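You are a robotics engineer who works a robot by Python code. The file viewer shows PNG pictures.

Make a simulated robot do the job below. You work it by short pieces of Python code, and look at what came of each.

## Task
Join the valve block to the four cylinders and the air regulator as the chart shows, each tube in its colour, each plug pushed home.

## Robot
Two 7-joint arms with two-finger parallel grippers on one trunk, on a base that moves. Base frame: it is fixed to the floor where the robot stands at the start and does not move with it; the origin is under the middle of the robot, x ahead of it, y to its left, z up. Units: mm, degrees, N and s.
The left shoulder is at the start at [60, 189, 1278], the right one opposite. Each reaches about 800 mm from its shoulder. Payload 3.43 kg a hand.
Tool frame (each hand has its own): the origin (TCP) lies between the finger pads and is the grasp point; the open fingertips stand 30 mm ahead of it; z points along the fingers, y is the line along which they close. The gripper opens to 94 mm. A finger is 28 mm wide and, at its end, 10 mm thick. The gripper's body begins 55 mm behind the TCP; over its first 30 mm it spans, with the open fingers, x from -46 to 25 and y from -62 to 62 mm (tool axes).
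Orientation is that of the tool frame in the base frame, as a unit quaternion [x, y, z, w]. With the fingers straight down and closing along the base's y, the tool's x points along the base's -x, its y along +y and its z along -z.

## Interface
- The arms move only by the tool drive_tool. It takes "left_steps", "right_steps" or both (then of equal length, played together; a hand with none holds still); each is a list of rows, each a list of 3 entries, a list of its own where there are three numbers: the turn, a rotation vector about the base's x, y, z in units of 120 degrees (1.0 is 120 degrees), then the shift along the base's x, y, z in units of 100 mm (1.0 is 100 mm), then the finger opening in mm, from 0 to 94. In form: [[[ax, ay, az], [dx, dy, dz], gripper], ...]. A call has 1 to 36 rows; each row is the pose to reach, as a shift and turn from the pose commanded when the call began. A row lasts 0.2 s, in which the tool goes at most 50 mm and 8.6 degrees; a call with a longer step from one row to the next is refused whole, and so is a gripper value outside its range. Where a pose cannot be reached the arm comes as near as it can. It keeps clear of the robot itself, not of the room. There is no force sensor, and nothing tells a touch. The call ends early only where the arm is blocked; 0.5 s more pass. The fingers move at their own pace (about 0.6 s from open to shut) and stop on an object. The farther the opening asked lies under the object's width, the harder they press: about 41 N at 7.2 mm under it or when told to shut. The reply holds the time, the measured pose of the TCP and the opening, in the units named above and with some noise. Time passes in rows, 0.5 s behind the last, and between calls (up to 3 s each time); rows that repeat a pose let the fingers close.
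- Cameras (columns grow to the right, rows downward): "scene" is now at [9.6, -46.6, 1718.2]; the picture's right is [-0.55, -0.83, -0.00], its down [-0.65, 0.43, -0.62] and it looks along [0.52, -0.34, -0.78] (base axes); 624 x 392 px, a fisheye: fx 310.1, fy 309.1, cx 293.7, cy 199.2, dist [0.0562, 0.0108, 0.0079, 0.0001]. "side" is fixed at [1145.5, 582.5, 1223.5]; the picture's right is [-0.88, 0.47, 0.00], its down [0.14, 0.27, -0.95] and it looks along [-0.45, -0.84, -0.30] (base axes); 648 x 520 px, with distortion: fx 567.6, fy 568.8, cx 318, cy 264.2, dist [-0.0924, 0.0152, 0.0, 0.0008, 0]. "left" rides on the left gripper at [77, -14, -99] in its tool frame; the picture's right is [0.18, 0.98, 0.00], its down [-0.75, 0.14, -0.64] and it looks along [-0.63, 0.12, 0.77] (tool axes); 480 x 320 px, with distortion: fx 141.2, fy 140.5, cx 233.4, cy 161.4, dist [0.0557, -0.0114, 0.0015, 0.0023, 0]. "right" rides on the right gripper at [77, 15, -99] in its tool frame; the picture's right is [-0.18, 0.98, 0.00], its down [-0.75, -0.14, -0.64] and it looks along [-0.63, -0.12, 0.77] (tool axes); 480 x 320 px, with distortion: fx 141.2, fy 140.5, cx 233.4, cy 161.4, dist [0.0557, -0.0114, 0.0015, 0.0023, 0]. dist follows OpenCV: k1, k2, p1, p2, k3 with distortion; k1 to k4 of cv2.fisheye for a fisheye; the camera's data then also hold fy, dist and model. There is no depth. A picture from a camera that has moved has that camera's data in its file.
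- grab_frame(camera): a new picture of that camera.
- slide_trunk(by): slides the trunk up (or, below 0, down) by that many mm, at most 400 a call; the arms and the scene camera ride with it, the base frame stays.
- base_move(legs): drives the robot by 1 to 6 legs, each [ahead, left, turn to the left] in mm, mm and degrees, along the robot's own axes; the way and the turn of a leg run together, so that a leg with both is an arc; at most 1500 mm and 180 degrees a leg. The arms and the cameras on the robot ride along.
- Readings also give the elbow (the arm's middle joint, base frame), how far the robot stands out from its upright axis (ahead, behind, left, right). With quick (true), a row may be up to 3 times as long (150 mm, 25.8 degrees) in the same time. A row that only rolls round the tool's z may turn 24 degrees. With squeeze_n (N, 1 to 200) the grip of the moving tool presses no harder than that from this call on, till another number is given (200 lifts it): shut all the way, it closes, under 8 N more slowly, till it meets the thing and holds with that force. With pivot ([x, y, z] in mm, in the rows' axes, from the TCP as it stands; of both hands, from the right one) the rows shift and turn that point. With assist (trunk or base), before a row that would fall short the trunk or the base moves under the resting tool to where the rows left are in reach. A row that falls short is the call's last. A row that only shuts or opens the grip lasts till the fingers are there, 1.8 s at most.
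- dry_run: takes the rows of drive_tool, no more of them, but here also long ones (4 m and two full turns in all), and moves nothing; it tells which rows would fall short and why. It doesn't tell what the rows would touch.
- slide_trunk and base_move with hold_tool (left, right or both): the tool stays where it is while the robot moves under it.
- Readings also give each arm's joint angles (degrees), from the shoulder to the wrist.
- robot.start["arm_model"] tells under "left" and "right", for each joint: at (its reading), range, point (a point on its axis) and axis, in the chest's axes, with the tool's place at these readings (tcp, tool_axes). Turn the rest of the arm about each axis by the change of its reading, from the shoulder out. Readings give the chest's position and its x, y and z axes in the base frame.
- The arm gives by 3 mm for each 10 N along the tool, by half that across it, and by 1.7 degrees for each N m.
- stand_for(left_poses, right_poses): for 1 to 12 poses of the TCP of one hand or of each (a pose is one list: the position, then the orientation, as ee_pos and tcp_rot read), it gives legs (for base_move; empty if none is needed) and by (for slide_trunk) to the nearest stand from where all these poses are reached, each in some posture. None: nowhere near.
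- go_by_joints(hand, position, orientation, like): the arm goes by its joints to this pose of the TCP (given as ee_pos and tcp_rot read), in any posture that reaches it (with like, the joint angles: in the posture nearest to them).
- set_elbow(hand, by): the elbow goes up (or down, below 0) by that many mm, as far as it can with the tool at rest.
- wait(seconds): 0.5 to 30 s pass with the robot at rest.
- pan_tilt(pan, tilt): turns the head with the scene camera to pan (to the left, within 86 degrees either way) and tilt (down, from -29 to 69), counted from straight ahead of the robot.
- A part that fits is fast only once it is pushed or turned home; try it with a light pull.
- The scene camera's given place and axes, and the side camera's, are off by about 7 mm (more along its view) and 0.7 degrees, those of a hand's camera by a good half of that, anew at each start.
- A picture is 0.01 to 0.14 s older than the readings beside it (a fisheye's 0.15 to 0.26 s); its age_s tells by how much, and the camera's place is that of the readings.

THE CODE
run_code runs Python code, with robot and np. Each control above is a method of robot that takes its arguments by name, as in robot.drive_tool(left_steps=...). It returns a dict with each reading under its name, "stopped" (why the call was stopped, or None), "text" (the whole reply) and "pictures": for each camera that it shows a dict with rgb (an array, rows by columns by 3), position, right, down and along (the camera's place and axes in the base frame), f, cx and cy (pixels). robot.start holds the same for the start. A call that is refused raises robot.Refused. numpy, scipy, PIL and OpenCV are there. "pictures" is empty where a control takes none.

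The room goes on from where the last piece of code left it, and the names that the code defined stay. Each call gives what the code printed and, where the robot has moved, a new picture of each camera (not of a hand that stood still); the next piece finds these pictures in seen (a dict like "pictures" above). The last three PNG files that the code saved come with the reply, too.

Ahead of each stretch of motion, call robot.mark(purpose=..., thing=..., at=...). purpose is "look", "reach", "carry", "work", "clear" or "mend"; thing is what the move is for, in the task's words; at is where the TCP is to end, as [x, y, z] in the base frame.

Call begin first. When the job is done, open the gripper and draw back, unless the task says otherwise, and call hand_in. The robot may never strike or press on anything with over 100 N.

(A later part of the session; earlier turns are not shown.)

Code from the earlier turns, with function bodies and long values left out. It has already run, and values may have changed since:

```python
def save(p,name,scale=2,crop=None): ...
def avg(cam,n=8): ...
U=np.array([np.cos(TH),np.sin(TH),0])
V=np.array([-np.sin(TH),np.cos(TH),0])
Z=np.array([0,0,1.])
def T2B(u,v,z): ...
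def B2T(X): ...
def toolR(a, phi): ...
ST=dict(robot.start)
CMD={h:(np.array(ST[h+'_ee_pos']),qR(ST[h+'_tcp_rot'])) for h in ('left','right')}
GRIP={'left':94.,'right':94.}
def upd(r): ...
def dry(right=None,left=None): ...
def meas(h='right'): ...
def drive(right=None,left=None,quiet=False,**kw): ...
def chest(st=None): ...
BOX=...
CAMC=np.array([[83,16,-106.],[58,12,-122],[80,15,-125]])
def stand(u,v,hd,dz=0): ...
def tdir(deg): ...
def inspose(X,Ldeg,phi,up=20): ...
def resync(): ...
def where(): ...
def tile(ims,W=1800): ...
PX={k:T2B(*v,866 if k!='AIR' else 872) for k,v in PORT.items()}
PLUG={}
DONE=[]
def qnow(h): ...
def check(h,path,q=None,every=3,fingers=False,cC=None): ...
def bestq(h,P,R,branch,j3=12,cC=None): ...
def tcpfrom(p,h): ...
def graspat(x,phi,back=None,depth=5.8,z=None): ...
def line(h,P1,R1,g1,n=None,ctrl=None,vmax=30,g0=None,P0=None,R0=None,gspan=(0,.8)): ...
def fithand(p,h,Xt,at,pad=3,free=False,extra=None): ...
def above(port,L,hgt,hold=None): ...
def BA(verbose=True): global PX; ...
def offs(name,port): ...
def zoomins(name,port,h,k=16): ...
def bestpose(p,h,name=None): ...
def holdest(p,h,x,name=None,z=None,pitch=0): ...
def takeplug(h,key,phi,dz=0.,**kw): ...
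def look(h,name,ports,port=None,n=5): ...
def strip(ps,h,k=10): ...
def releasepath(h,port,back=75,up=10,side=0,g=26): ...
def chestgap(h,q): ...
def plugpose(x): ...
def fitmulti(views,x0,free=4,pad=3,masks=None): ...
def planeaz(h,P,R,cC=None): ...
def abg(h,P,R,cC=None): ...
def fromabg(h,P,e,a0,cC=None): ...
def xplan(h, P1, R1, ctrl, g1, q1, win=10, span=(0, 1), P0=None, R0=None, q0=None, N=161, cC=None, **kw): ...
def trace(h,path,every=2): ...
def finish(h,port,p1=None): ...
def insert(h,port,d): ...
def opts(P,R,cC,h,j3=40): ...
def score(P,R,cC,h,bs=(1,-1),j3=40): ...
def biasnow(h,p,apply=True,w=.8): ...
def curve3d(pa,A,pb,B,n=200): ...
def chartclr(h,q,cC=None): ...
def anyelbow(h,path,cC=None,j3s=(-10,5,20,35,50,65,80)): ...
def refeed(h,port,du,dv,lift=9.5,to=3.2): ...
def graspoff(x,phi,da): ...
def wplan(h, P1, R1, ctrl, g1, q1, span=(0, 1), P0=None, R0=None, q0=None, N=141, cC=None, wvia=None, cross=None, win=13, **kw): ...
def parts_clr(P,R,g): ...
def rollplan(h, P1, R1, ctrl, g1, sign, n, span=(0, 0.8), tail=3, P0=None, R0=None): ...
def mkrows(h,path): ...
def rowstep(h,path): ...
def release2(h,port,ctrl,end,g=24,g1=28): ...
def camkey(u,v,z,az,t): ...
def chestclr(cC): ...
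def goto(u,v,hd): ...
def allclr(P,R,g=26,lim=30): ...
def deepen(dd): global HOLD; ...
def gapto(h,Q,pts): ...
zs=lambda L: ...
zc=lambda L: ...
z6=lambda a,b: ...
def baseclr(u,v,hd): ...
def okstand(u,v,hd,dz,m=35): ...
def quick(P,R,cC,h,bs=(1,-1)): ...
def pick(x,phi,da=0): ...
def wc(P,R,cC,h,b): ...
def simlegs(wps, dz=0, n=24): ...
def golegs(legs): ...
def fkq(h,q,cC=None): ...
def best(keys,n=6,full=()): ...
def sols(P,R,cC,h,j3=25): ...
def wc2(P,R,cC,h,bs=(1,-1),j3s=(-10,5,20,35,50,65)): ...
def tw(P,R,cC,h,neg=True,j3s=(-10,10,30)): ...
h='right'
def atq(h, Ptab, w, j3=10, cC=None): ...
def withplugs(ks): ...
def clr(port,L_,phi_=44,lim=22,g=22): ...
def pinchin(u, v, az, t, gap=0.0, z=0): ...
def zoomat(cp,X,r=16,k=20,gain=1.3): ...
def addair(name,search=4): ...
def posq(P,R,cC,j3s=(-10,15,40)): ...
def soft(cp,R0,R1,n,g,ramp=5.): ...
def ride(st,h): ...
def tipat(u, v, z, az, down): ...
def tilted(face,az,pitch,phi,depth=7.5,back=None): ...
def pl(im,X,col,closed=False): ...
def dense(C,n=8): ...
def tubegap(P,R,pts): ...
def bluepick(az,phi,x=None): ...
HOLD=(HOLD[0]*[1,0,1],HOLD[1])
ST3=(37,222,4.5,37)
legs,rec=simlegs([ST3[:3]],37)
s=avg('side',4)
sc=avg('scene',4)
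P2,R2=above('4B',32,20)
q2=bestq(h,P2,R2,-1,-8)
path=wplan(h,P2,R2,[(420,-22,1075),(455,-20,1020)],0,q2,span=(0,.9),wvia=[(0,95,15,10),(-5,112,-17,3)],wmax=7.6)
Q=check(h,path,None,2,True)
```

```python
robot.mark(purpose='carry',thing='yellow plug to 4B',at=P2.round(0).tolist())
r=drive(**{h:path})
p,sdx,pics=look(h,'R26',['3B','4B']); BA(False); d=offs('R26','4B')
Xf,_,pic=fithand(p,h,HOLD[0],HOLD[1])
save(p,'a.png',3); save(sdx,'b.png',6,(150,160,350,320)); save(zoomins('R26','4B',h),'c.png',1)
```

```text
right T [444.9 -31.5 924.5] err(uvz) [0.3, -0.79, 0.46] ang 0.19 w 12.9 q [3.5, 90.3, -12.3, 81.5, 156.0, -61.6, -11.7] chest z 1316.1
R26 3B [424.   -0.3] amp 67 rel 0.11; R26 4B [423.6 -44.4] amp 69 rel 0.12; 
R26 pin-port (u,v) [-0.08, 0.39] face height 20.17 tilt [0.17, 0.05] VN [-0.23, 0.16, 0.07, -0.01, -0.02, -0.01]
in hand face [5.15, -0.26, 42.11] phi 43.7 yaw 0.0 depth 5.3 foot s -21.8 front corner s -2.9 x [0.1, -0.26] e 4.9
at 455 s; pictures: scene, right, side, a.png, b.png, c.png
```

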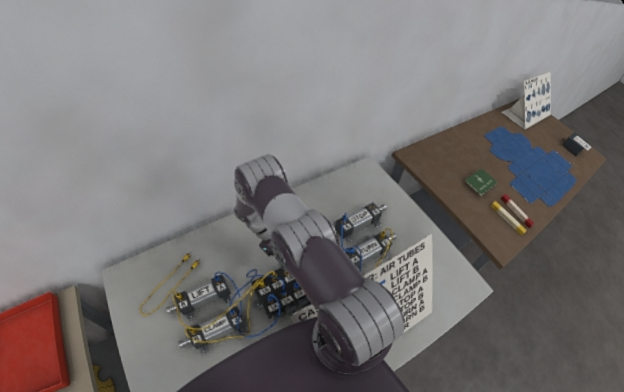

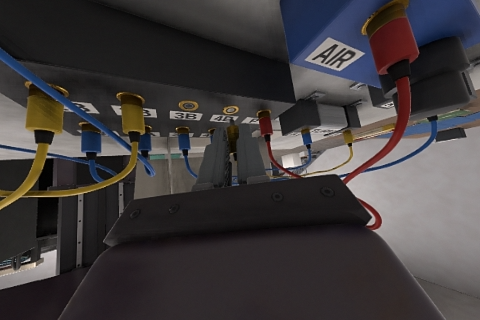

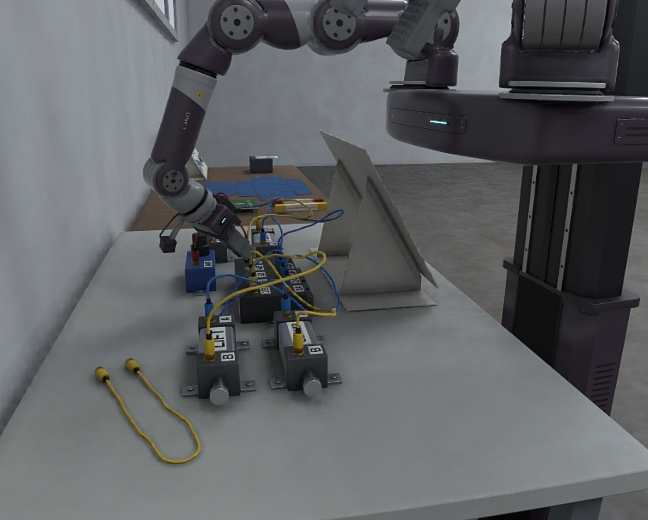

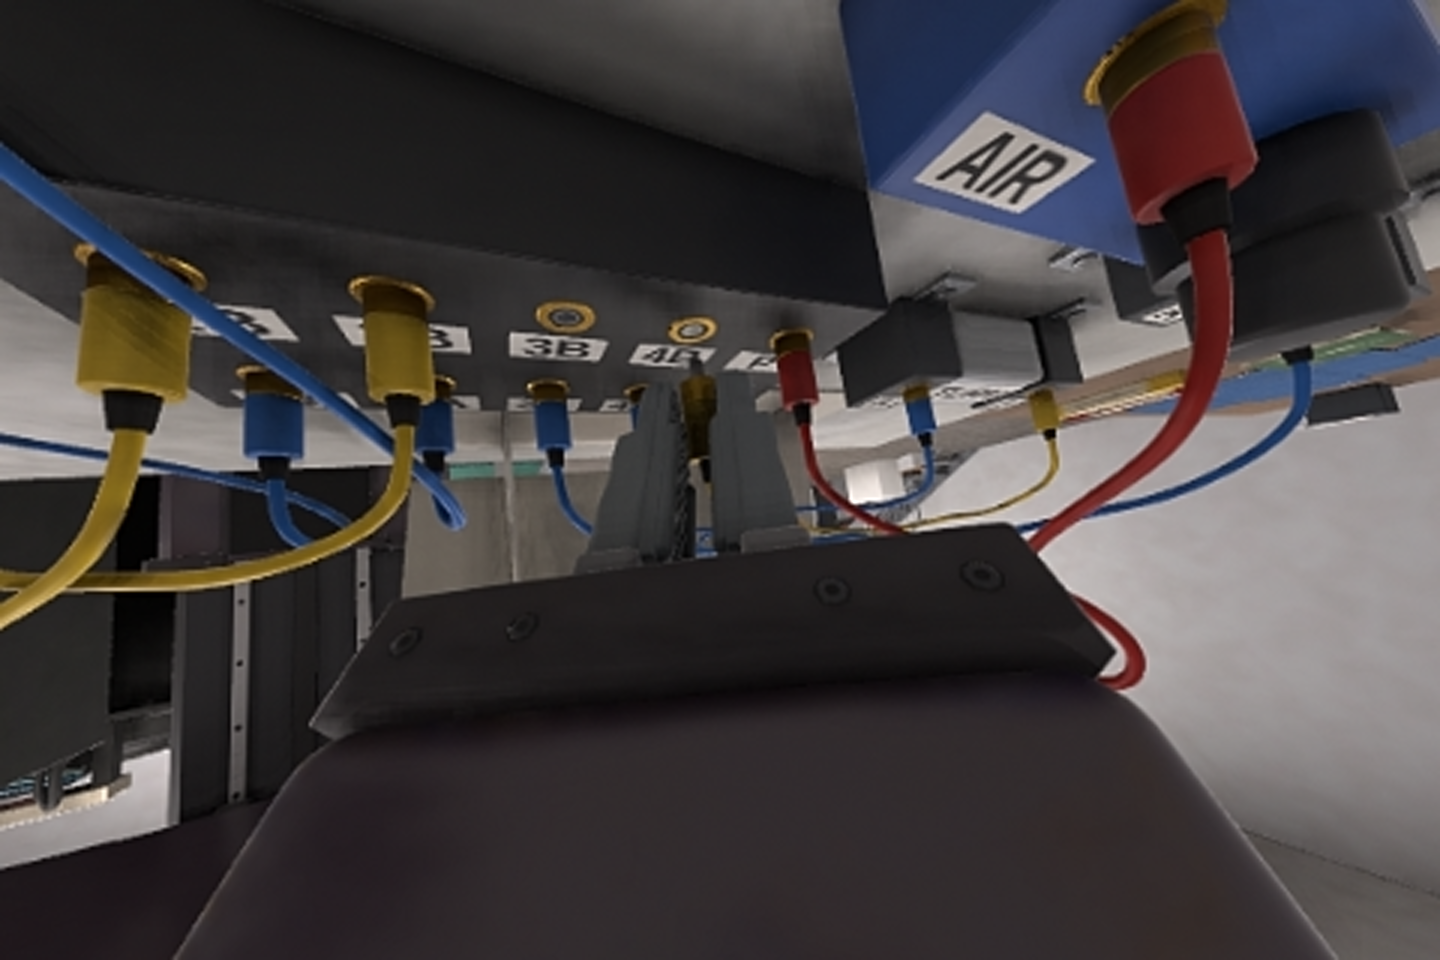

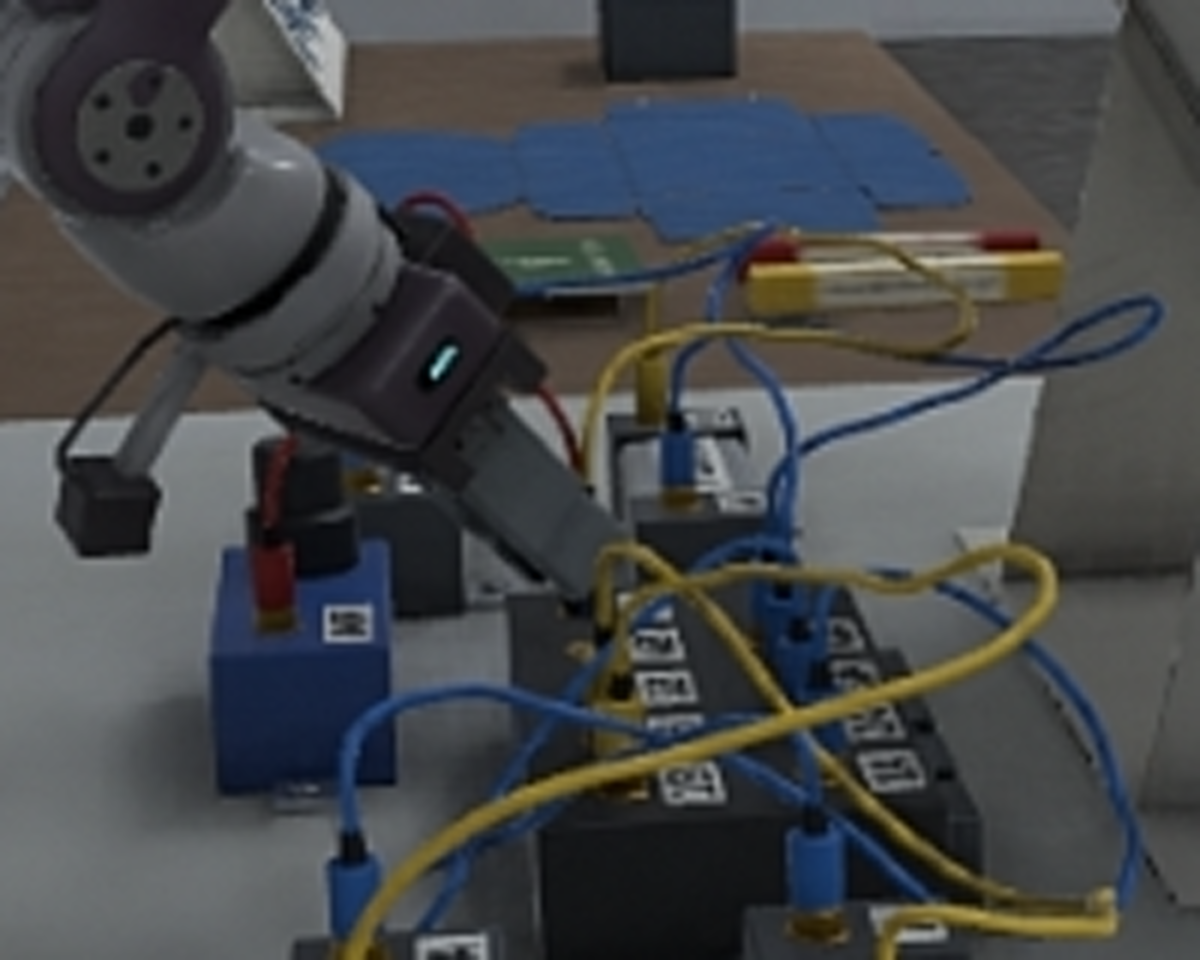

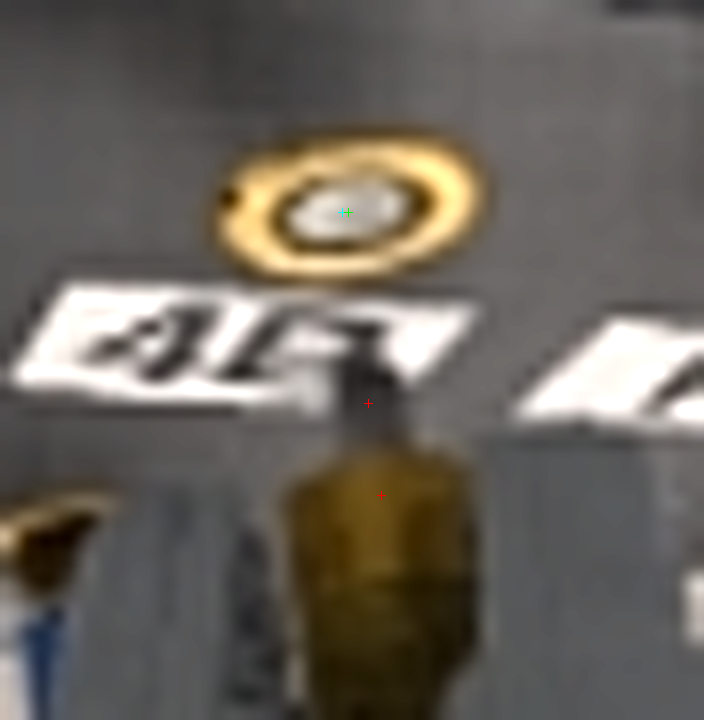

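```python
d[:2]+=[-.25,-.1]; ok,ps=insert(h,'4B',d); print(ok); save(strip(ps,h),'a.png',1)
```

```text
right T [444.5 -31.5 910.1] err(uvz) [-0.26, -0.56, 2.87] ang 0.37 w 12.9 q [3.5, 93.4, -12.2, 77.7, 156.0, -62.6, -12.0] chest z 1316.9
   face h 5.46 (cmd 3.20) lag 2.26 lateral [0.38, -0.07]
right T [444.5 -31.8 904.5] err(uvz) [-0.27, -0.87, 6.97] ang 0.79 w 12.9 q [3.4, 95.2, -12.3, 75.3, 156.1, -63.8, -12.1] chest z 1317.0
   face h -0.44 (cmd -6.50) lag 6.06 lateral [0.34, -0.61]
right T [444.  -32.2 903.3] err(uvz) [-0.78, -1.24, -2.99] ang 0.33 w 12.9 q [3.5, 93.5, -11.8, 77.6, 156.1, -61.7, -11.9] chest z 1317.0
   face h -0.31 (cmd 2.26) lag -2.57 lateral [0.47, -0.64]
   shift press->pull px [0.5400000214576721, -0.6499999761581421]
True
at 457 s; pictures: scene, right, side, a.png
```

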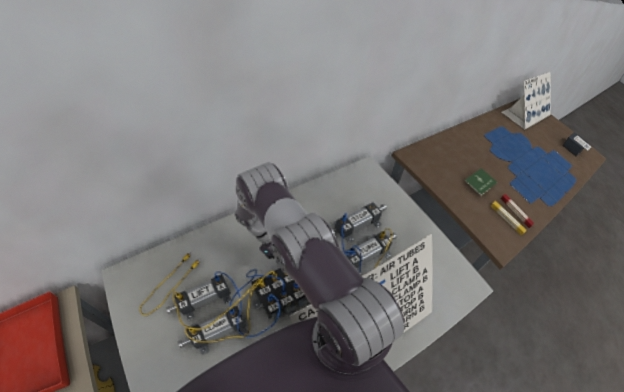

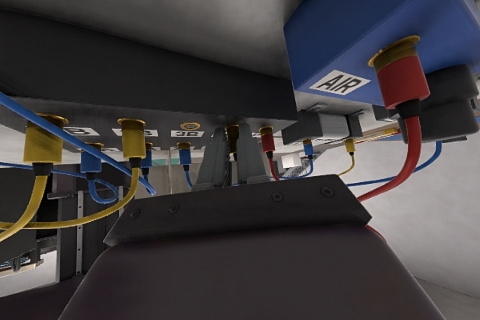

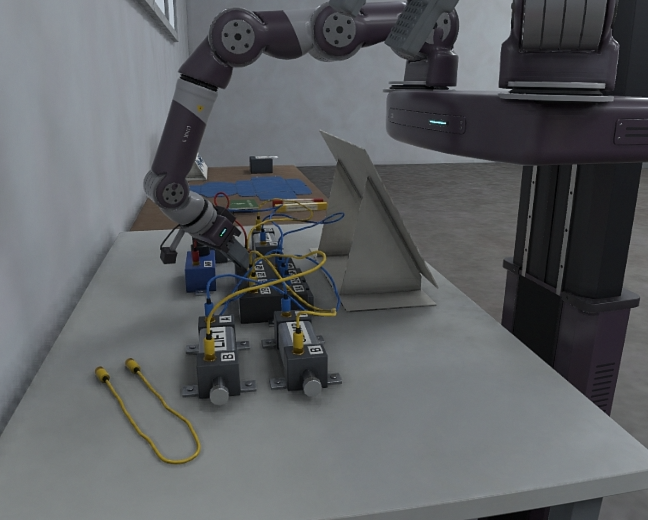

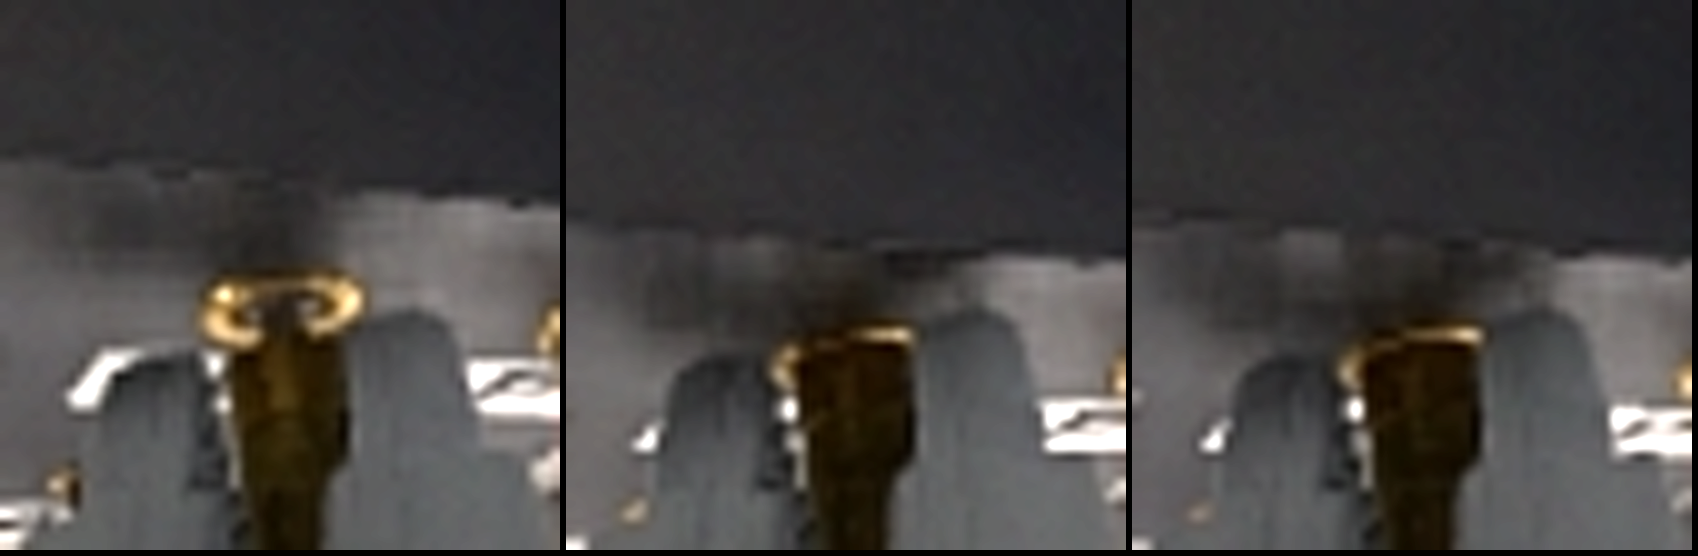

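```python
withplugs(['4B']); BOX['air']=(488,549,-184,-61,819.7,870); BOX['knob']=(501,533.5,-177,-145,870,922)
Y2n=np.array([624.3,240.5,-62.5,0,0]); Y2f=np.array([665.2,261,-63.3,0,0])
for da in (0,-7,8): print('pick da',da,{k:int(v) for k,v in allclr(*pick(Y2n,45,da),24,35).items()})
for L in (0,10,20,30,40): print('3B',L,clr('3B',L,45,30))
print('left arm',qnow('left'))
for st in [(41,219,4.3,37),(38,150,0,37),(38,110,-5,37),(30,70,-12,37),(10,40,-20,37)]:
    cC=stand(*st); print(st,okstand(*st),round(chestclr(cC)),np.round(baseclr(*st[:3])),'Lsh',B2T(cC[0]+cC[1]@[58.3,190.3,0]).round(0))
    for da in (0,-7): print('   pick',da,sols(*pick(Y2n,45,da),cC,'left',-10))
    for L in (10,20,30): print('   3B',L,sols(*inspose(PX['3B'],L,45,-5),cC,'left',-10))
print('right arm')
for st in [(-40,255,45,37),(-40,255,45,-20),(-20,240,35,37)]:
    cC=stand(*st); print(st,okstand(*st),round(chestclr(cC)),np.round(baseclr(*st[:3])))
    print('   pick',sols(*pick(Y2n,45,0),cC,h,-10))
    for L in (20,30): print('   3B',L,sols(*inspose(PX['3B'],L,45,-5),cC,h,-10))
```

```text
pick da 0 {'table': 0, 'Lcyl': 18, 'plugLB': 11}
pick da -7 {'table': 0, 'Lcyl': 24, 'plugLB': 21}
pick da 8 {'table': 0, 'Lcyl': 13, 'plugLB': 6}
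3B 0 {'table': 28, 'plug2B': 9, 'plug4B': 10}
3B 10 {'table': 28, 'plug2B': 4, 'plug4B': 15}
3B 20 {'table': 28, 'plug2B': 2, 'plug4B': 15}
3B 30 {'table': 28, 'plug1B': 25, 'plug2B': -1, 'plug4B': 15}
3B 40 {'table': 28, 'plug1B': 14, 'plug2B': -2, 'plug4B': 17}
left arm [  55.2   19.9    4.8  104.3 -139.5  -49.4    9. ]
(41, 219, 4.3, 37) True 48 [61. 36.] Lsh [  85.  413. 1316.]
   pick 0 [-6, 106, -12, 60, 90, 38, 38] tw 128 c12plugLB g127 | [-6, 106, -12, 60, -90, -38, -142] tw -231 c12plugLB g127
   pick -7 [-5, 110, -12, 50, 77, 43, 47] tw 123 c21plugLB g122 | [-5, 110, -12, 50, -103, -43, -133] tw -236 c21plugLB g122
   3B 10 --
   3B 20 --
   3B 30 --
(38, 150, 0, 37) True 46 [136.  47.] Lsh [  96.  340. 1316.]
   pick 0 [7, 105, -12, 63, 85, 42, 34] tw 118 c12plugLB g149 | [7, 105, -12, 63, -95, -42, -146] tw -241 c12plugLB g149
   pick -7 [8, 108, -12, 54, 72, 46, 42] tw 114 c21plugLB g144 | [8, 108, -12, 54, -108, -46, -138] tw -245 c21plugLB g144
   3B 10 --
   3B 20 --
   3B 30 --
(38, 110, -5, 37) True 43 [177.  37.] Lsh [ 113.  294. 1316.]
   pick 0 [19, 104, -12, 66, 82, 44, 30] tw 112 c12plugLB g154 | [19, 104, -12, 66, -98, -44, -150] tw -247 c12plugLB g154
   pick -7 [19, 107, -12, 58, 70, 48, 37] tw 107 c21plugLB g148 | [19, 107, -12, 58, -110, -48, -143] tw -252 c21plugLB g148
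   3B 10 --
   3B 20 --
   3B 30 [-20, 110, -12, 41, -143, -74, 34] tw -109 c24plug1B g92
(30, 70, -12, 37) True 45 [213.  30.] Lsh [ 127.  244. 1316.]
   pick 0 [32, 105, -12, 66, 76, 46, 30] tw 105 c12plugLB g141 | [32, 105, -12, 66, -104, -46, -150] tw -254 c12plugLB g141
   pick -7 [33, 107, -12, 57, 65, 51, 37] tw 101 c21plugLB g135 | [33, 107, -12, 57, -115, -51, -143] tw -258 c21plugLB g135
   3B 10 [-13, 114, -12, 32, -156, -86, 24] tw -131 c36air g99
   3B 20 [-10, 107, -12, 49, -150, -75, 24] tw -126 c35plug1B g118
   3B 30 [-8, 103, -12, 61, -144, -66, 23] tw -120 c24plug1B g131
(10, 40, -20, 37) True 53 [234.  32.] Lsh [ 130.  199. 1316.]
   pick 0 [46, 107, -12, 59, 68, 50, 35] tw 102 c12plugLB g128 | [46, 107, -12, 59, -112, -50, -145] tw -257 c12plugLB g128
   pick -7 [46, 110, -12, 49, -122, -56, -139] tw -261 c21plugLB g121
   3B 10 [0, 107, -12, 50, -159, -77, 17] tw -141 c36air g136
   3B 20 [3, 104, -12, 59, -153, -70, 18] tw -134 c35plug1B g147
   3B 30 [6, 101, -12, 68, -146, -63, 18] tw -128 c24plug1B g156
right arm
(-40, 255, 45, 37) True 35 [21. 22.]
   pick [15, 109, -12, 53, -61, 54, -39] tw -100 c12plugLB g149 | [15, 109, -12, 53, 119, -54, 141] tw 259 c12plugLB g149
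   3B 20 [58, 102, -12, 65, 155, -67, -15] tw 140 c35plug1B g132
   3B 30 [55, 100, -12, 72, 149, -62, -15] tw 133 c24plug1B g138
(-40, 255, 45, -20) False 14 [21. 22.]
   pick [15, 96, -12, 69, -64, 52, -35] tw -98 c12plugLB g173 | [15, 96, -12, 69, 116, -52, 145] tw 261 c12plugLB g173
   3B 20 [58, 91, -12, 78, 155, -66, -14] tw 140 c35plug1B g157
   3B 30 [55, 89, -12, 84, 148, -61, -14] tw 134 c24plug1B g161
(-20, 240, 35, 37) False 31 [-14.  27.]
   pick [1, 115, -12, 36, 127, -61, 133] tw 259 c12plugLB g120
   3B 20 [43, 100, -12, 69, 159, -66, -11] tw 147 c35plug1B g141
   3B 30 [40, 99, -12, 75, 153, -61, -12] tw 140 c24plug1B g147
at 457 s; pictures: none, as the robot has not moved
```

```python
import io,contextlib
for st in [(-46,245,45,37),(-55,250,48,37),(-65,255,52,37)]:
    cC=stand(*st); print(st,round(chestclr(cC)),np.round(baseclr(*st[:3])),'sh',B2T(cC[0]+cC[1]@[58.3,-187.4,0]).round(0))
    for da in (0,-5): print('   pick',da,sols(*pick(Y2n,45,da),cC,h,-10))
    for L in (12,20): print('   3B',L,sols(*inspose(PX['3B'],L,45,-5),cC,h,-10))
ST4=(-50,247,46.5,37); res=[]
for u in (-100,-80,-60,-45):
  for v in (150,170,190,210):
    for hd in (25,33,40,46):
        with contextlib.redirect_stdout(io.StringIO()): legs,rec=simlegs([(u,v,hd),ST4[:3]],37,12)
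        m=rec[:,3:].min(0); res.append((min(m[0],m[1]+3),sum(np.hypot(l[0],l[1]) for l in legs),u,v,hd,m.round(0).tolist()))
for r_ in sorted([r_ for r_ in res if r_[0]>=24],key=lambda r_:r_[1])[:6]: print(r_)
print(max(res)); print([ (k,ST[k]) for k in ST if 'stands' in k or 'out' in k])
```

```text
(-46, 245, 45, 37) 33 [32. 28.] sh [ 128.  154. 1316.]
   pick 0 [14, 111, -12, 46, 121, -56, 137] tw 258 c12plugLB g144
   pick -5 [15, 116, -12, 33, 128, -63, 131] tw 259 c19plugLB g133
   3B 12 [59, 104, -12, 58, 161, -73, -13] tw 147 c39air g127
   3B 20 [57, 102, -12, 63, 156, -68, -15] tw 141 c35plug1B g132
(-55, 250, 48, 37) 46 [41. 30.] sh [ 123.  168. 1316.]
   pick 0 [19, 110, -12, 49, -60, 54, -42] tw -102 c12plugLB g141 | [19, 110, -12, 49, 120, -54, 138] tw 257 c12plugLB g141
   pick -5 [19, 115, -12, 37, 126, -61, 133] tw 258 c19plugLB g133
   3B 12 [64, 105, -12, 54, 160, -75, -15] tw 144 c39air g123
   3B 20 [61, 103, -12, 60, 156, -70, -16] tw 139 c35plug1B g128
(-65, 255, 52, 37) 59 [50. 31.] sh [ 119.  186. 1316.]
   pick 0 [25, 109, -12, 51, -63, 53, -41] tw -104 c12plugLB g137 | [25, 109, -12, 51, 117, -53, 139] tw 255 c12plugLB g137
   pick -5 [25, 113, -12, 41, 124, -58, 134] tw 257 c19plugLB g130
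   3B 12 [70, 108, -12, 48, 159, -78, -17] tw 141 c39air g119
   3B 20 [67, 105, -12, 56, 155, -73, -19] tw 136 c35plug1B g125
(np.float64(28.98507848341616), np.float64(208.82136827399688), -45, 150, 33, [29.0, 29.0, 33.0])
(np.float64(27.983445399797812), np.float64(214.5492543715073), -80, 170, 25, [28.0, 29.0, 36.0])
(np.float64(31.718958122617465), np.float64(221.15524325594376), -60, 150, 25, [33.0, 29.0, 34.0])
(np.float64(27.040927557007), np.float64(221.42753687122854), -60, 150, 33, [27.0, 29.0, 34.0])
(np.float64(31.718958122617437), np.float64(242.29611325901647), -80, 150, 25, [37.0, 29.0, 35.0])
(np.float64(28.332596378813346), np.float64(242.6233447411385), -100, 170, 25, [28.0, 29.0, 37.0])
(np.float64(31.718958122617465), np.float64(221.15524325594376), -60, 150, 25, [33.0, 29.0, 34.0])
[('stands out', [568.0, 259.0, 591.0, 315.0]), ("left joints allow a turn about the tool's z of", [180.0, -160.0]), ("right joints allow a turn about the tool's z of", [180.0, -160.0])]
at 457 s; pictures: none, as the robot has not moved
```

```python
ST4=(-56,250,48,37); legs,rec=simlegs([(-72,168,24),ST4[:3]],37,10)
R1=toolR(tdir(-58),56); P1=T2B(590,150,985); q1=bestq(h,P1,R1,-1,-5); print(q1.round(0))
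P0,Rc,_=releasepath(h,'4B'); t=B2T(P0-Rc[:,2]*110); print(t)
path=[(P0,Rc,22)]+wplan(h,P1,R1,[tuple(t),(570,50,1010)],24,q1,span=(.13,1),wmax=7.6,P0=P0,R0=Rc,g0=22)
Q=check(h,path,None,3,True); print(dry(**{h:path})['text'][:200], min(chestgap(h,q) for q in Q),rowstep(h,path))
for P,R,g in path[::3]: print(B2T(P+30*R[:,2]).round(0),'cam',B2T(P+R@CAMC[0]).round(0),np.round([R[:,2]@U,R[:,2]@V,R[2,2]],2))
for r_ in rec[::3]: print(r_.round(0),sols(P1,R1,stand(*r_[:3],37),h,-5))
```

```text
legs [[-122.9, -21.6, 19.7], [61.6, 57.4, 24.0]] min leg/col/chest [29. 31. 39.]
[-22.  74.  -4.  84. 120. -40. 137.]
[509.2   9.3 983.9]
0 [445. -31. 904.] [  4  94 -12  76 156 -62 -12] e 0.000 clr 2 plug4B
3 [486.  -4. 949.] [ -1  87 -13  81 154 -61  -2] e 0.000 clr 45 plug4B
6 [514.  18. 972.] [ -6  83 -14  85 148 -57  24] e 0.000 clr 69 plug2B
9 [536.  39. 985.] [-10  80 -14  88 141 -53  51] e 0.000 clr 97 wall
12 [554.  62. 992.] [-13  78 -14  90 134 -49  78] e 0.000 clr 104 wall
15 [571.  92. 994.] [-17  78 -14  91 127 -44 106] e 0.000 clr 123 wall
18 [588. 140. 987.] [-21  79 -15  90 121 -40 134] e 0.000 clr 109 plugLA
19 [590. 150. 985.] [-22  80 -15  89 120 -40 137] e 0.000 clr 102 plugLA
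rows 20 min clr 2 plug4B at 0 max e 0.000 max dq [ 2.  3.  1.  2.  2.  1. 10.] steps 31.2 7.3
every row is in reach 161.57666220170645 7.667635991615582
[427. -42. 883.] cam [566.  26. 924.] [-0.6 -0.4 -0.7]
[472. -17. 926.] cam [603.  56. 983.] [-0.5 -0.4 -0.8]
[505.   3. 948.] cam [ 626.   67. 1030.] [-0.3 -0.5 -0.8]
[531.  22. 960.] cam [ 633.   75. 1072.] [-0.1 -0.6 -0.8]
[554.  45. 967.] cam [ 626.   84. 1105.] [-0.  -0.6 -0.8]
[575.  76. 969.] cam [ 607.   97. 1125.] [ 0.1 -0.6 -0.8]
[596. 125. 963.] cam [ 584.  126. 1122.] [ 0.3 -0.5 -0.8]
[ 41. 219.   4.  62.  35.  47.] [-23, 74, -4, 83, -60, 40, -44] tw -103 c115plugLA g164 | [-23, 74, -4, 83, 120, -40, 136] tw 256 c115plugLA g164
[  2. 206.  11.  54.  61.  70.] [-15, 76, -4, 77, -56, 42, -49] tw -105 c115plugLA g170 | [-15, 76, -4, 77, 124, -42, 131] tw 254 c115plugLA g170
[-36. 189.  17.  38.  84.  92.] [-8, 79, -4, 69, -52, 45, -55] tw -107 c115plugLA g175 | [-8, 79, -4, 69, 128, -45, 125] tw 252 c115plugLA g175
[-72. 168.  24.  36. 105. 108.] [-2, 82, -4, 61, -48, 48, -61] tw -109 c115plugLA g177 | [-2, 82, -4, 61, 132, -48, 119] tw 250 c115plugLA g177
[-65. 186.  29.  32.  86.  86.] [6, 77, -4, 74, -56, 42, -53] tw -108 c115plugLA g196 | [6, 77, -4, 74, 124, -42, 127] tw 251 c115plugLA g196
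[-59. 213.  37.  42.  60.  58.] [18, 73, -4, 87, -68, 36, -42] tw -109 c115plugLA g210 | [18, 73, -4, 87, 112, -36, 138] tw 250 c115plugLA g210
[-56. 241.  45.  43.  38.  39.] [32, 70, -4, 97, -82, 32, -32] tw -113 c115plugLA g205 | [32, 70, -4, 97, 98, -32, 148] tw 246 c115plugLA g205
at 457 s; pictures: scene, side
```

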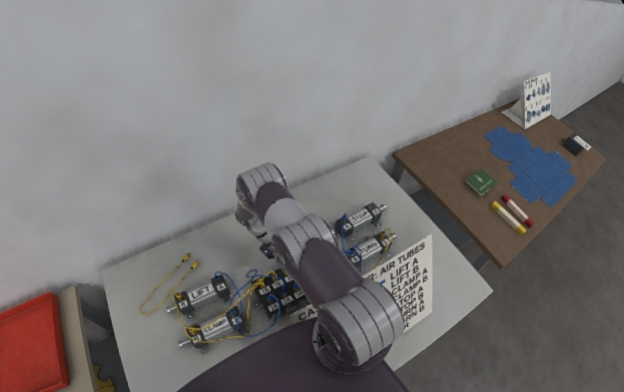

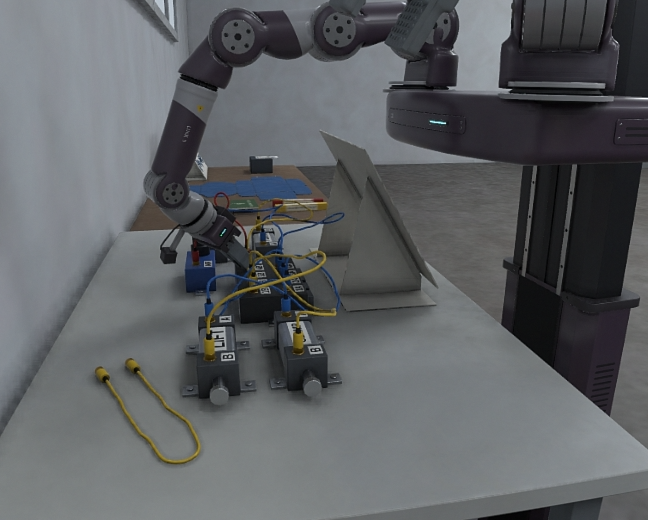

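```python
robot.mark(purpose='clear',thing='yellow plug in 4B',at=P1.round(0).tolist())
r=drive(**{h:path}); DONE.append('4B') if '4B' not in DONE else None; D0=list(DONE)
pA=avg(h,3); save(pA,'a.png',3)
Ph=pick(Y2n,45,-3)[0]+45*Z-6*tdir(-65)
robot.mark(purpose='reach',thing='last yellow tube, near plug, for 3B',at=Ph.round(0).tolist())
if r['stopped'] is None:
    legs,rec=simlegs([(-74,164,24)],37,10)
    r=robot.base_move(legs=legs,hold_tool='right'); upd(r); resync(); print(where(),r['stopped'],B2T(CMD[h][0]),qnow(h))
    legs,rec=simlegs([ST4[:3]],37,14)
    if r['stopped'] is None and rec[:,3].min()>22:
        r=robot.base_move(legs=legs,hold_tool='right'); upd(r); resync(); print(where(),r['stopped'],B2T(CMD[h][0]),qnow(h),B2T(CMD['left'][0]))
```

```text
right T [590.3 149.4 984.9] err(uvz) [0.31, -0.58, -0.1] ang 0.37 w 23.6 q [-22.3, 76.2, -8.9, 86.6, 119.6, -39.9, 137.3] chest z 1316.1
legs [[-125.8, -25.0, 19.7]] min leg/col/chest [35. 35. 47.]
(np.float64(-75.8), np.float64(163.2), 23.7, 1316.9) None [590.9 147.7 983.6] [ -1.7  86.3 -12.   64.8 131.4 -48.4 119.5]
legs [[67.4, 59.2, 24.3]] min leg/col/chest [33. 31. 40.]
(np.float64(-55.5), np.float64(253.4), 48.0, 1316.1) None [590.7 142.  984.2] [ 38.2  65.1   4.3  95.1  92.2 -31.4 151.8] [-149.8  849.3 1275.8]
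at 470 s; pictures: scene, right, left, side, a.png
```

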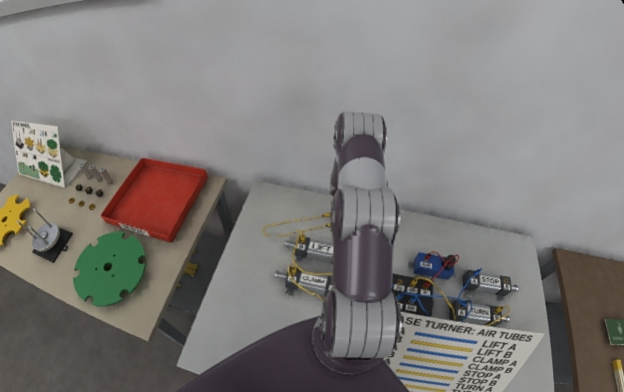

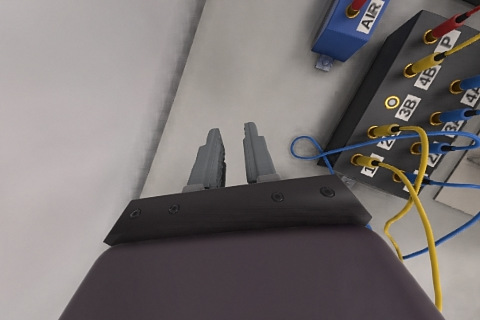

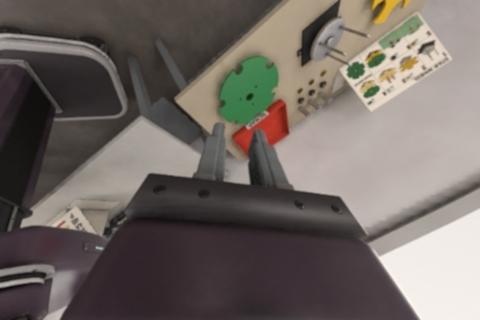

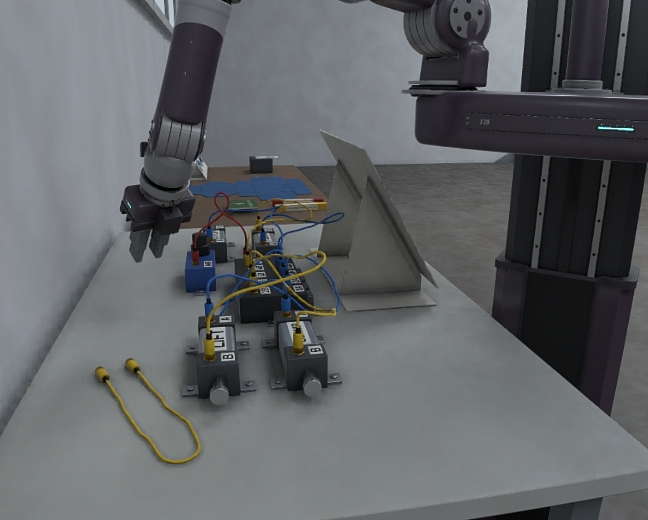

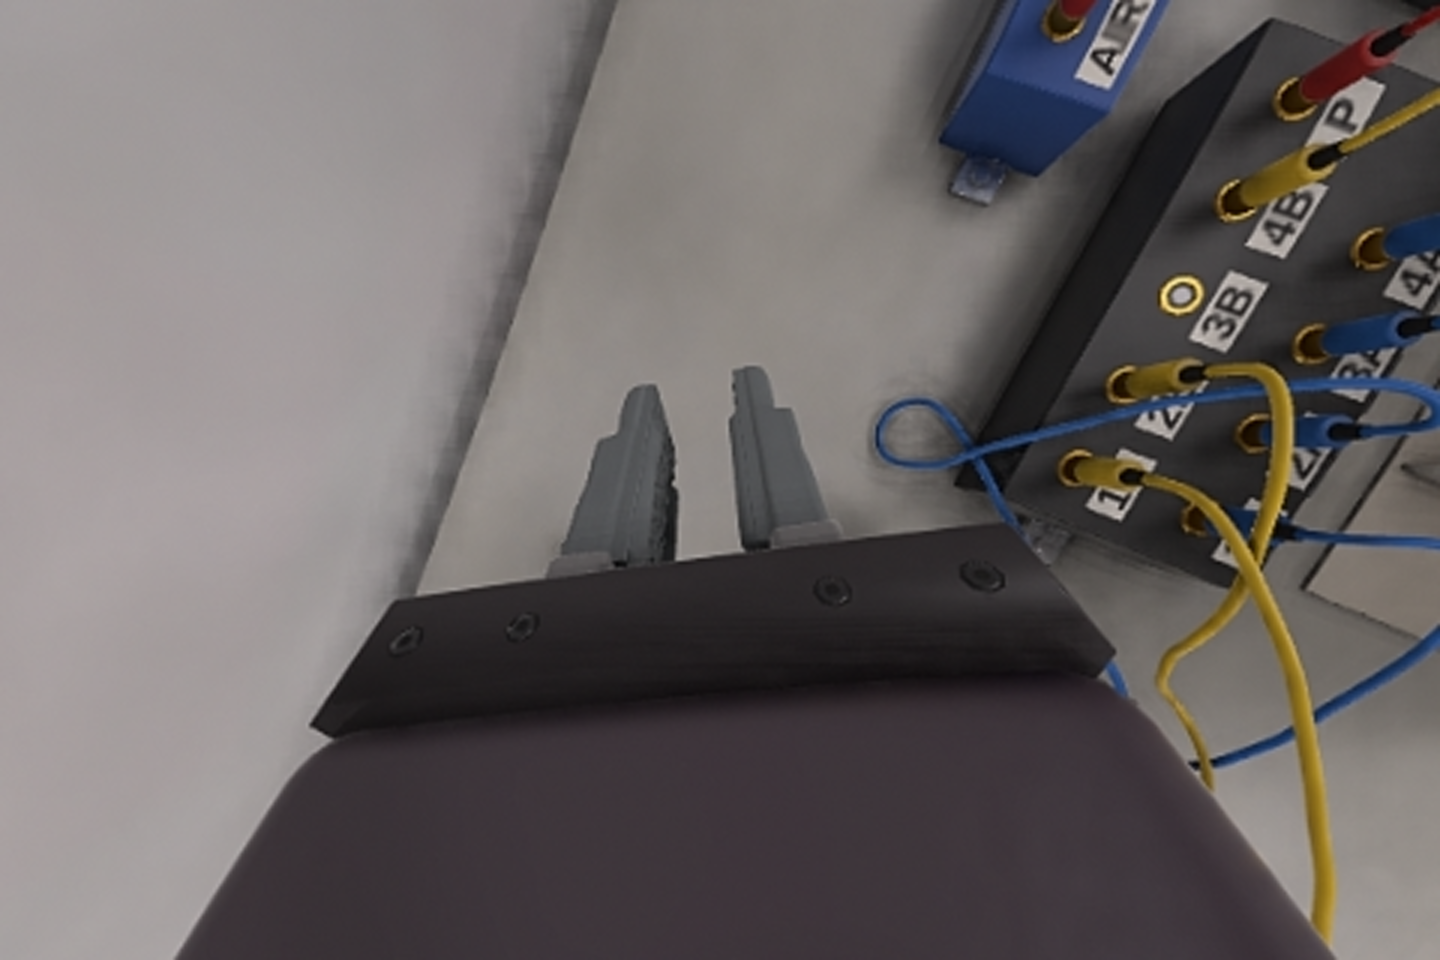

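```python
Pg,Rg=pick(Y2n,45,-4); Ph=Pg+45*Z-5*tdir(-66); q1=bestq(h,Ph,Rg,-1,-5); print(q1.round(0),sols(Pg,Rg,chest(),h,-10),allclr(Pg,Rg,23,30))
path=wplan(h,Ph,Rg,[(610,265,975)],23,q1,span=(0,1),wmax=7.6)
Q=check(h,path,None,2,True); t_=dry(**{h:path})['text']; print(t_[:200], min(chestgap(h,q) for q in Q),rowstep(h,path))
assert t_.startswith('every')
robot.mark(purpose='reach',thing='last yellow tube, near plug, for 3B',at=Ph.round(0).tolist())
r=drive(**{h:path}); p=avg(h,4); s=avg('side',4); biasnow(h,p); x,pics=fitmulti([('a',h,p)],Y2n,3); save(tile(pics),'a.png',1); save(s,'b.png',5,(60,220,280,480))
```

```text
[ 19.  97.  -4.  54. 122. -56. 140.] [20, 113, -12, 41, 124, -58, 135] tw 258 c17plugLB g136 {'table': np.float64(0.8), 'Lcyl': np.float64(21.3), 'plugLB': np.float64(16.7)}
0 [592. 153. 983.] [ 37  67   4  94  94 -33 151] e 0.000 clr 100 plugLA
2 [601. 211. 971.] [ 28  73   1  87 102 -39 147] e 0.000 clr 83 plugLA
4 [608. 263. 932.] [ 20  87  -3  70 114 -50 143] e 0.000 clr 62 plugLB
6 [608. 275. 897.] [ 19  99  -7  55 122 -56 140] e 0.000 clr 35 plugLB
rows 7 min clr 35 plugLB at 6 max e 0.000 max dq [ 5.  8.  3. 10.  7.  5.  3.] steps 33.2 3.9
every row is in reach 159.94334366573804 3.9539601220573055
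right T [606.7 275.  897. ] err(uvz) [-1.32, -0.37, 0.05] ang 0.40 w 23.6 q [18.8, 97.1, -4.8, 56.1, 121.7, -55.4, 141.0] chest z 1316.1
bias cam [-0.98, -0.0, 1.61] meas [-1.32, -0.37, 0.05] ang 0.31 0.40
fit [624.2, 240.9, -63.5, 0.0, 0.0] rms 0.97
at 472 s; pictures: scene, right, side, a.png, b.png
```

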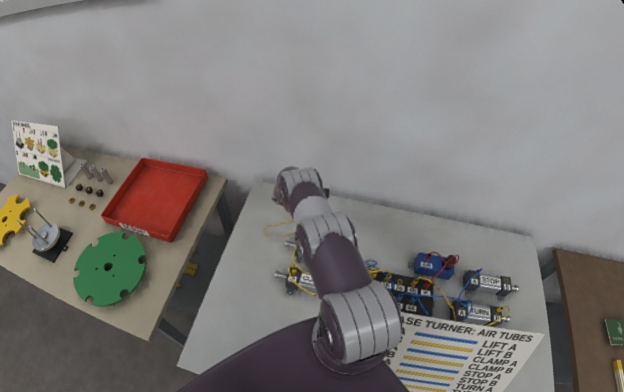

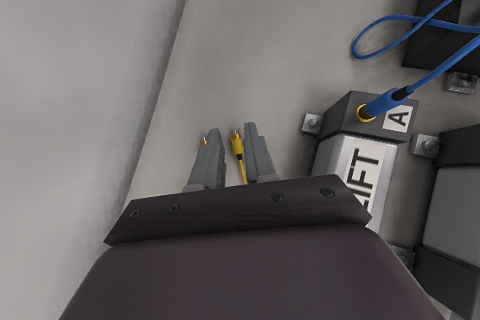

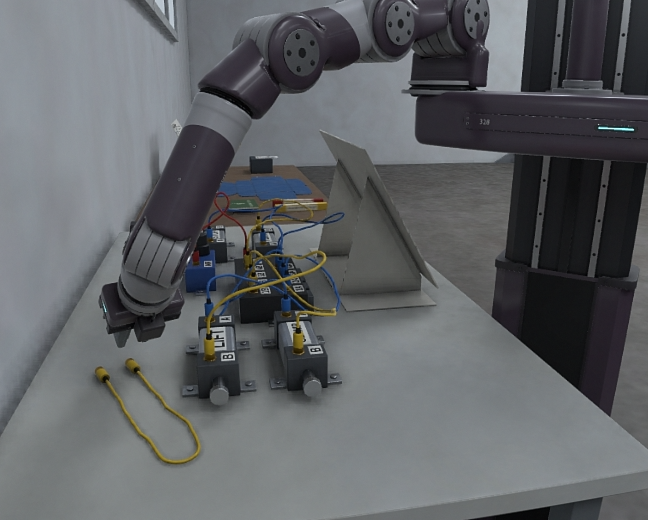

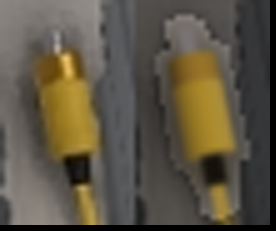

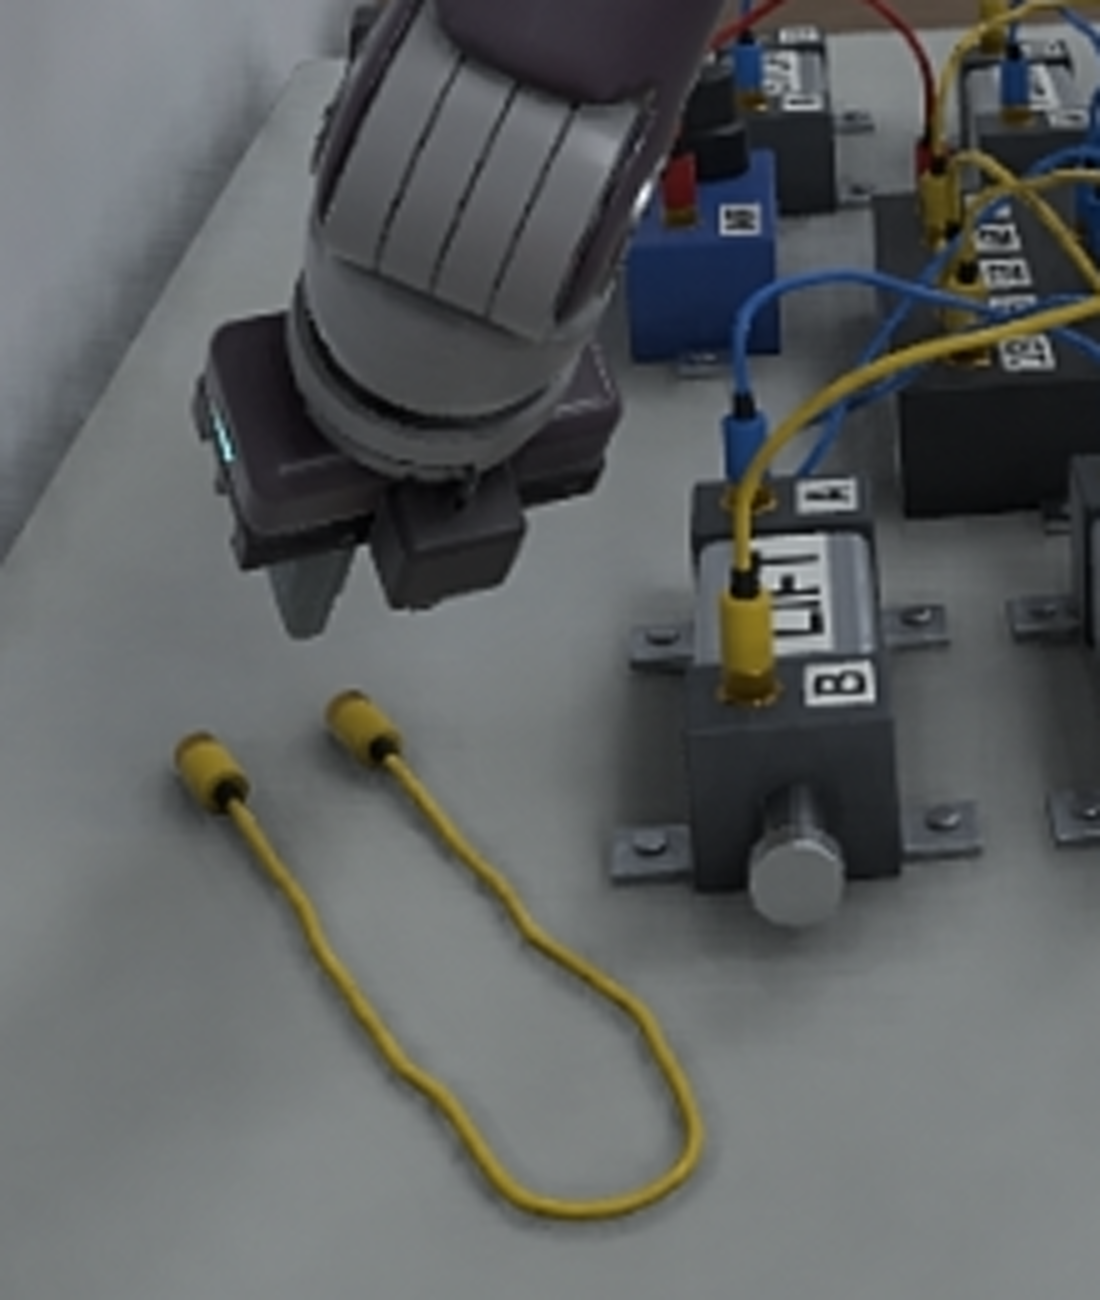

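```python
xo=graspoff(x,45,-2); PLUG['tmp']=xo; Pg,Rg=graspat(xo,45)
pth=line(h,Pg,Rg,GRIP[h],n=4,ctrl=[Pg+18*Z]); t_=dry(**{h:pth})['text']; print(t_[:100],allclr(Pg,Rg,23,25)); assert t_.startswith('every')
robot.mark(purpose='reach',thing='last yellow tube, near plug, for 3B',at=Pg.round(0).tolist())
p=takeplug(h,'tmp',45,dz=-.4); del PLUG['tmp']
p=avg(h,8); HOLD,pic=holdest(p,h,xo); HOLD=(HOLD[0]*[1,0,1],HOLD[1]); save(pic,'a.png',1)
Pt,Rt=bestpose(p,h); print(B2T(Pt).round(2),B2T(tcpfrom(p,h)[0]).round(2),B2T(meas(h)[0]).round(2))
s=avg('side',6); save(s,'b.png',10,(95,320,175,400))
```

```text
every row is in reach {'table': np.float64(0.8), 'Lcyl': np.float64(20.6), 'plugLB': np.float64(15.7)}
right T [610.7 272.5 851.2] err(uvz) [0.83, 1.29, -0.35] ang 0.30 w 12.1 q [19.2, 109.5, -7.2, 41.7, 123.2, -57.2, 136.1] chest z 1316.1
from table: face [5.76, 0.62, 42.24] phi 45.0 yaw -0.3 depth 5.1 foot s -22.4 front corner s -3.0
in hand face [5.61, 0.21, 42.09] phi 45.0 yaw 0.0 depth 5.1 foot s -22.2 front corner s -2.8 x [-0.21, 0.21] e 5.3
[610.3 271.9 852.6] [610.1 271.5 853.4] [610.7 272.5 851.2]
at 474 s; pictures: scene, right, side, a.png, b.png
```

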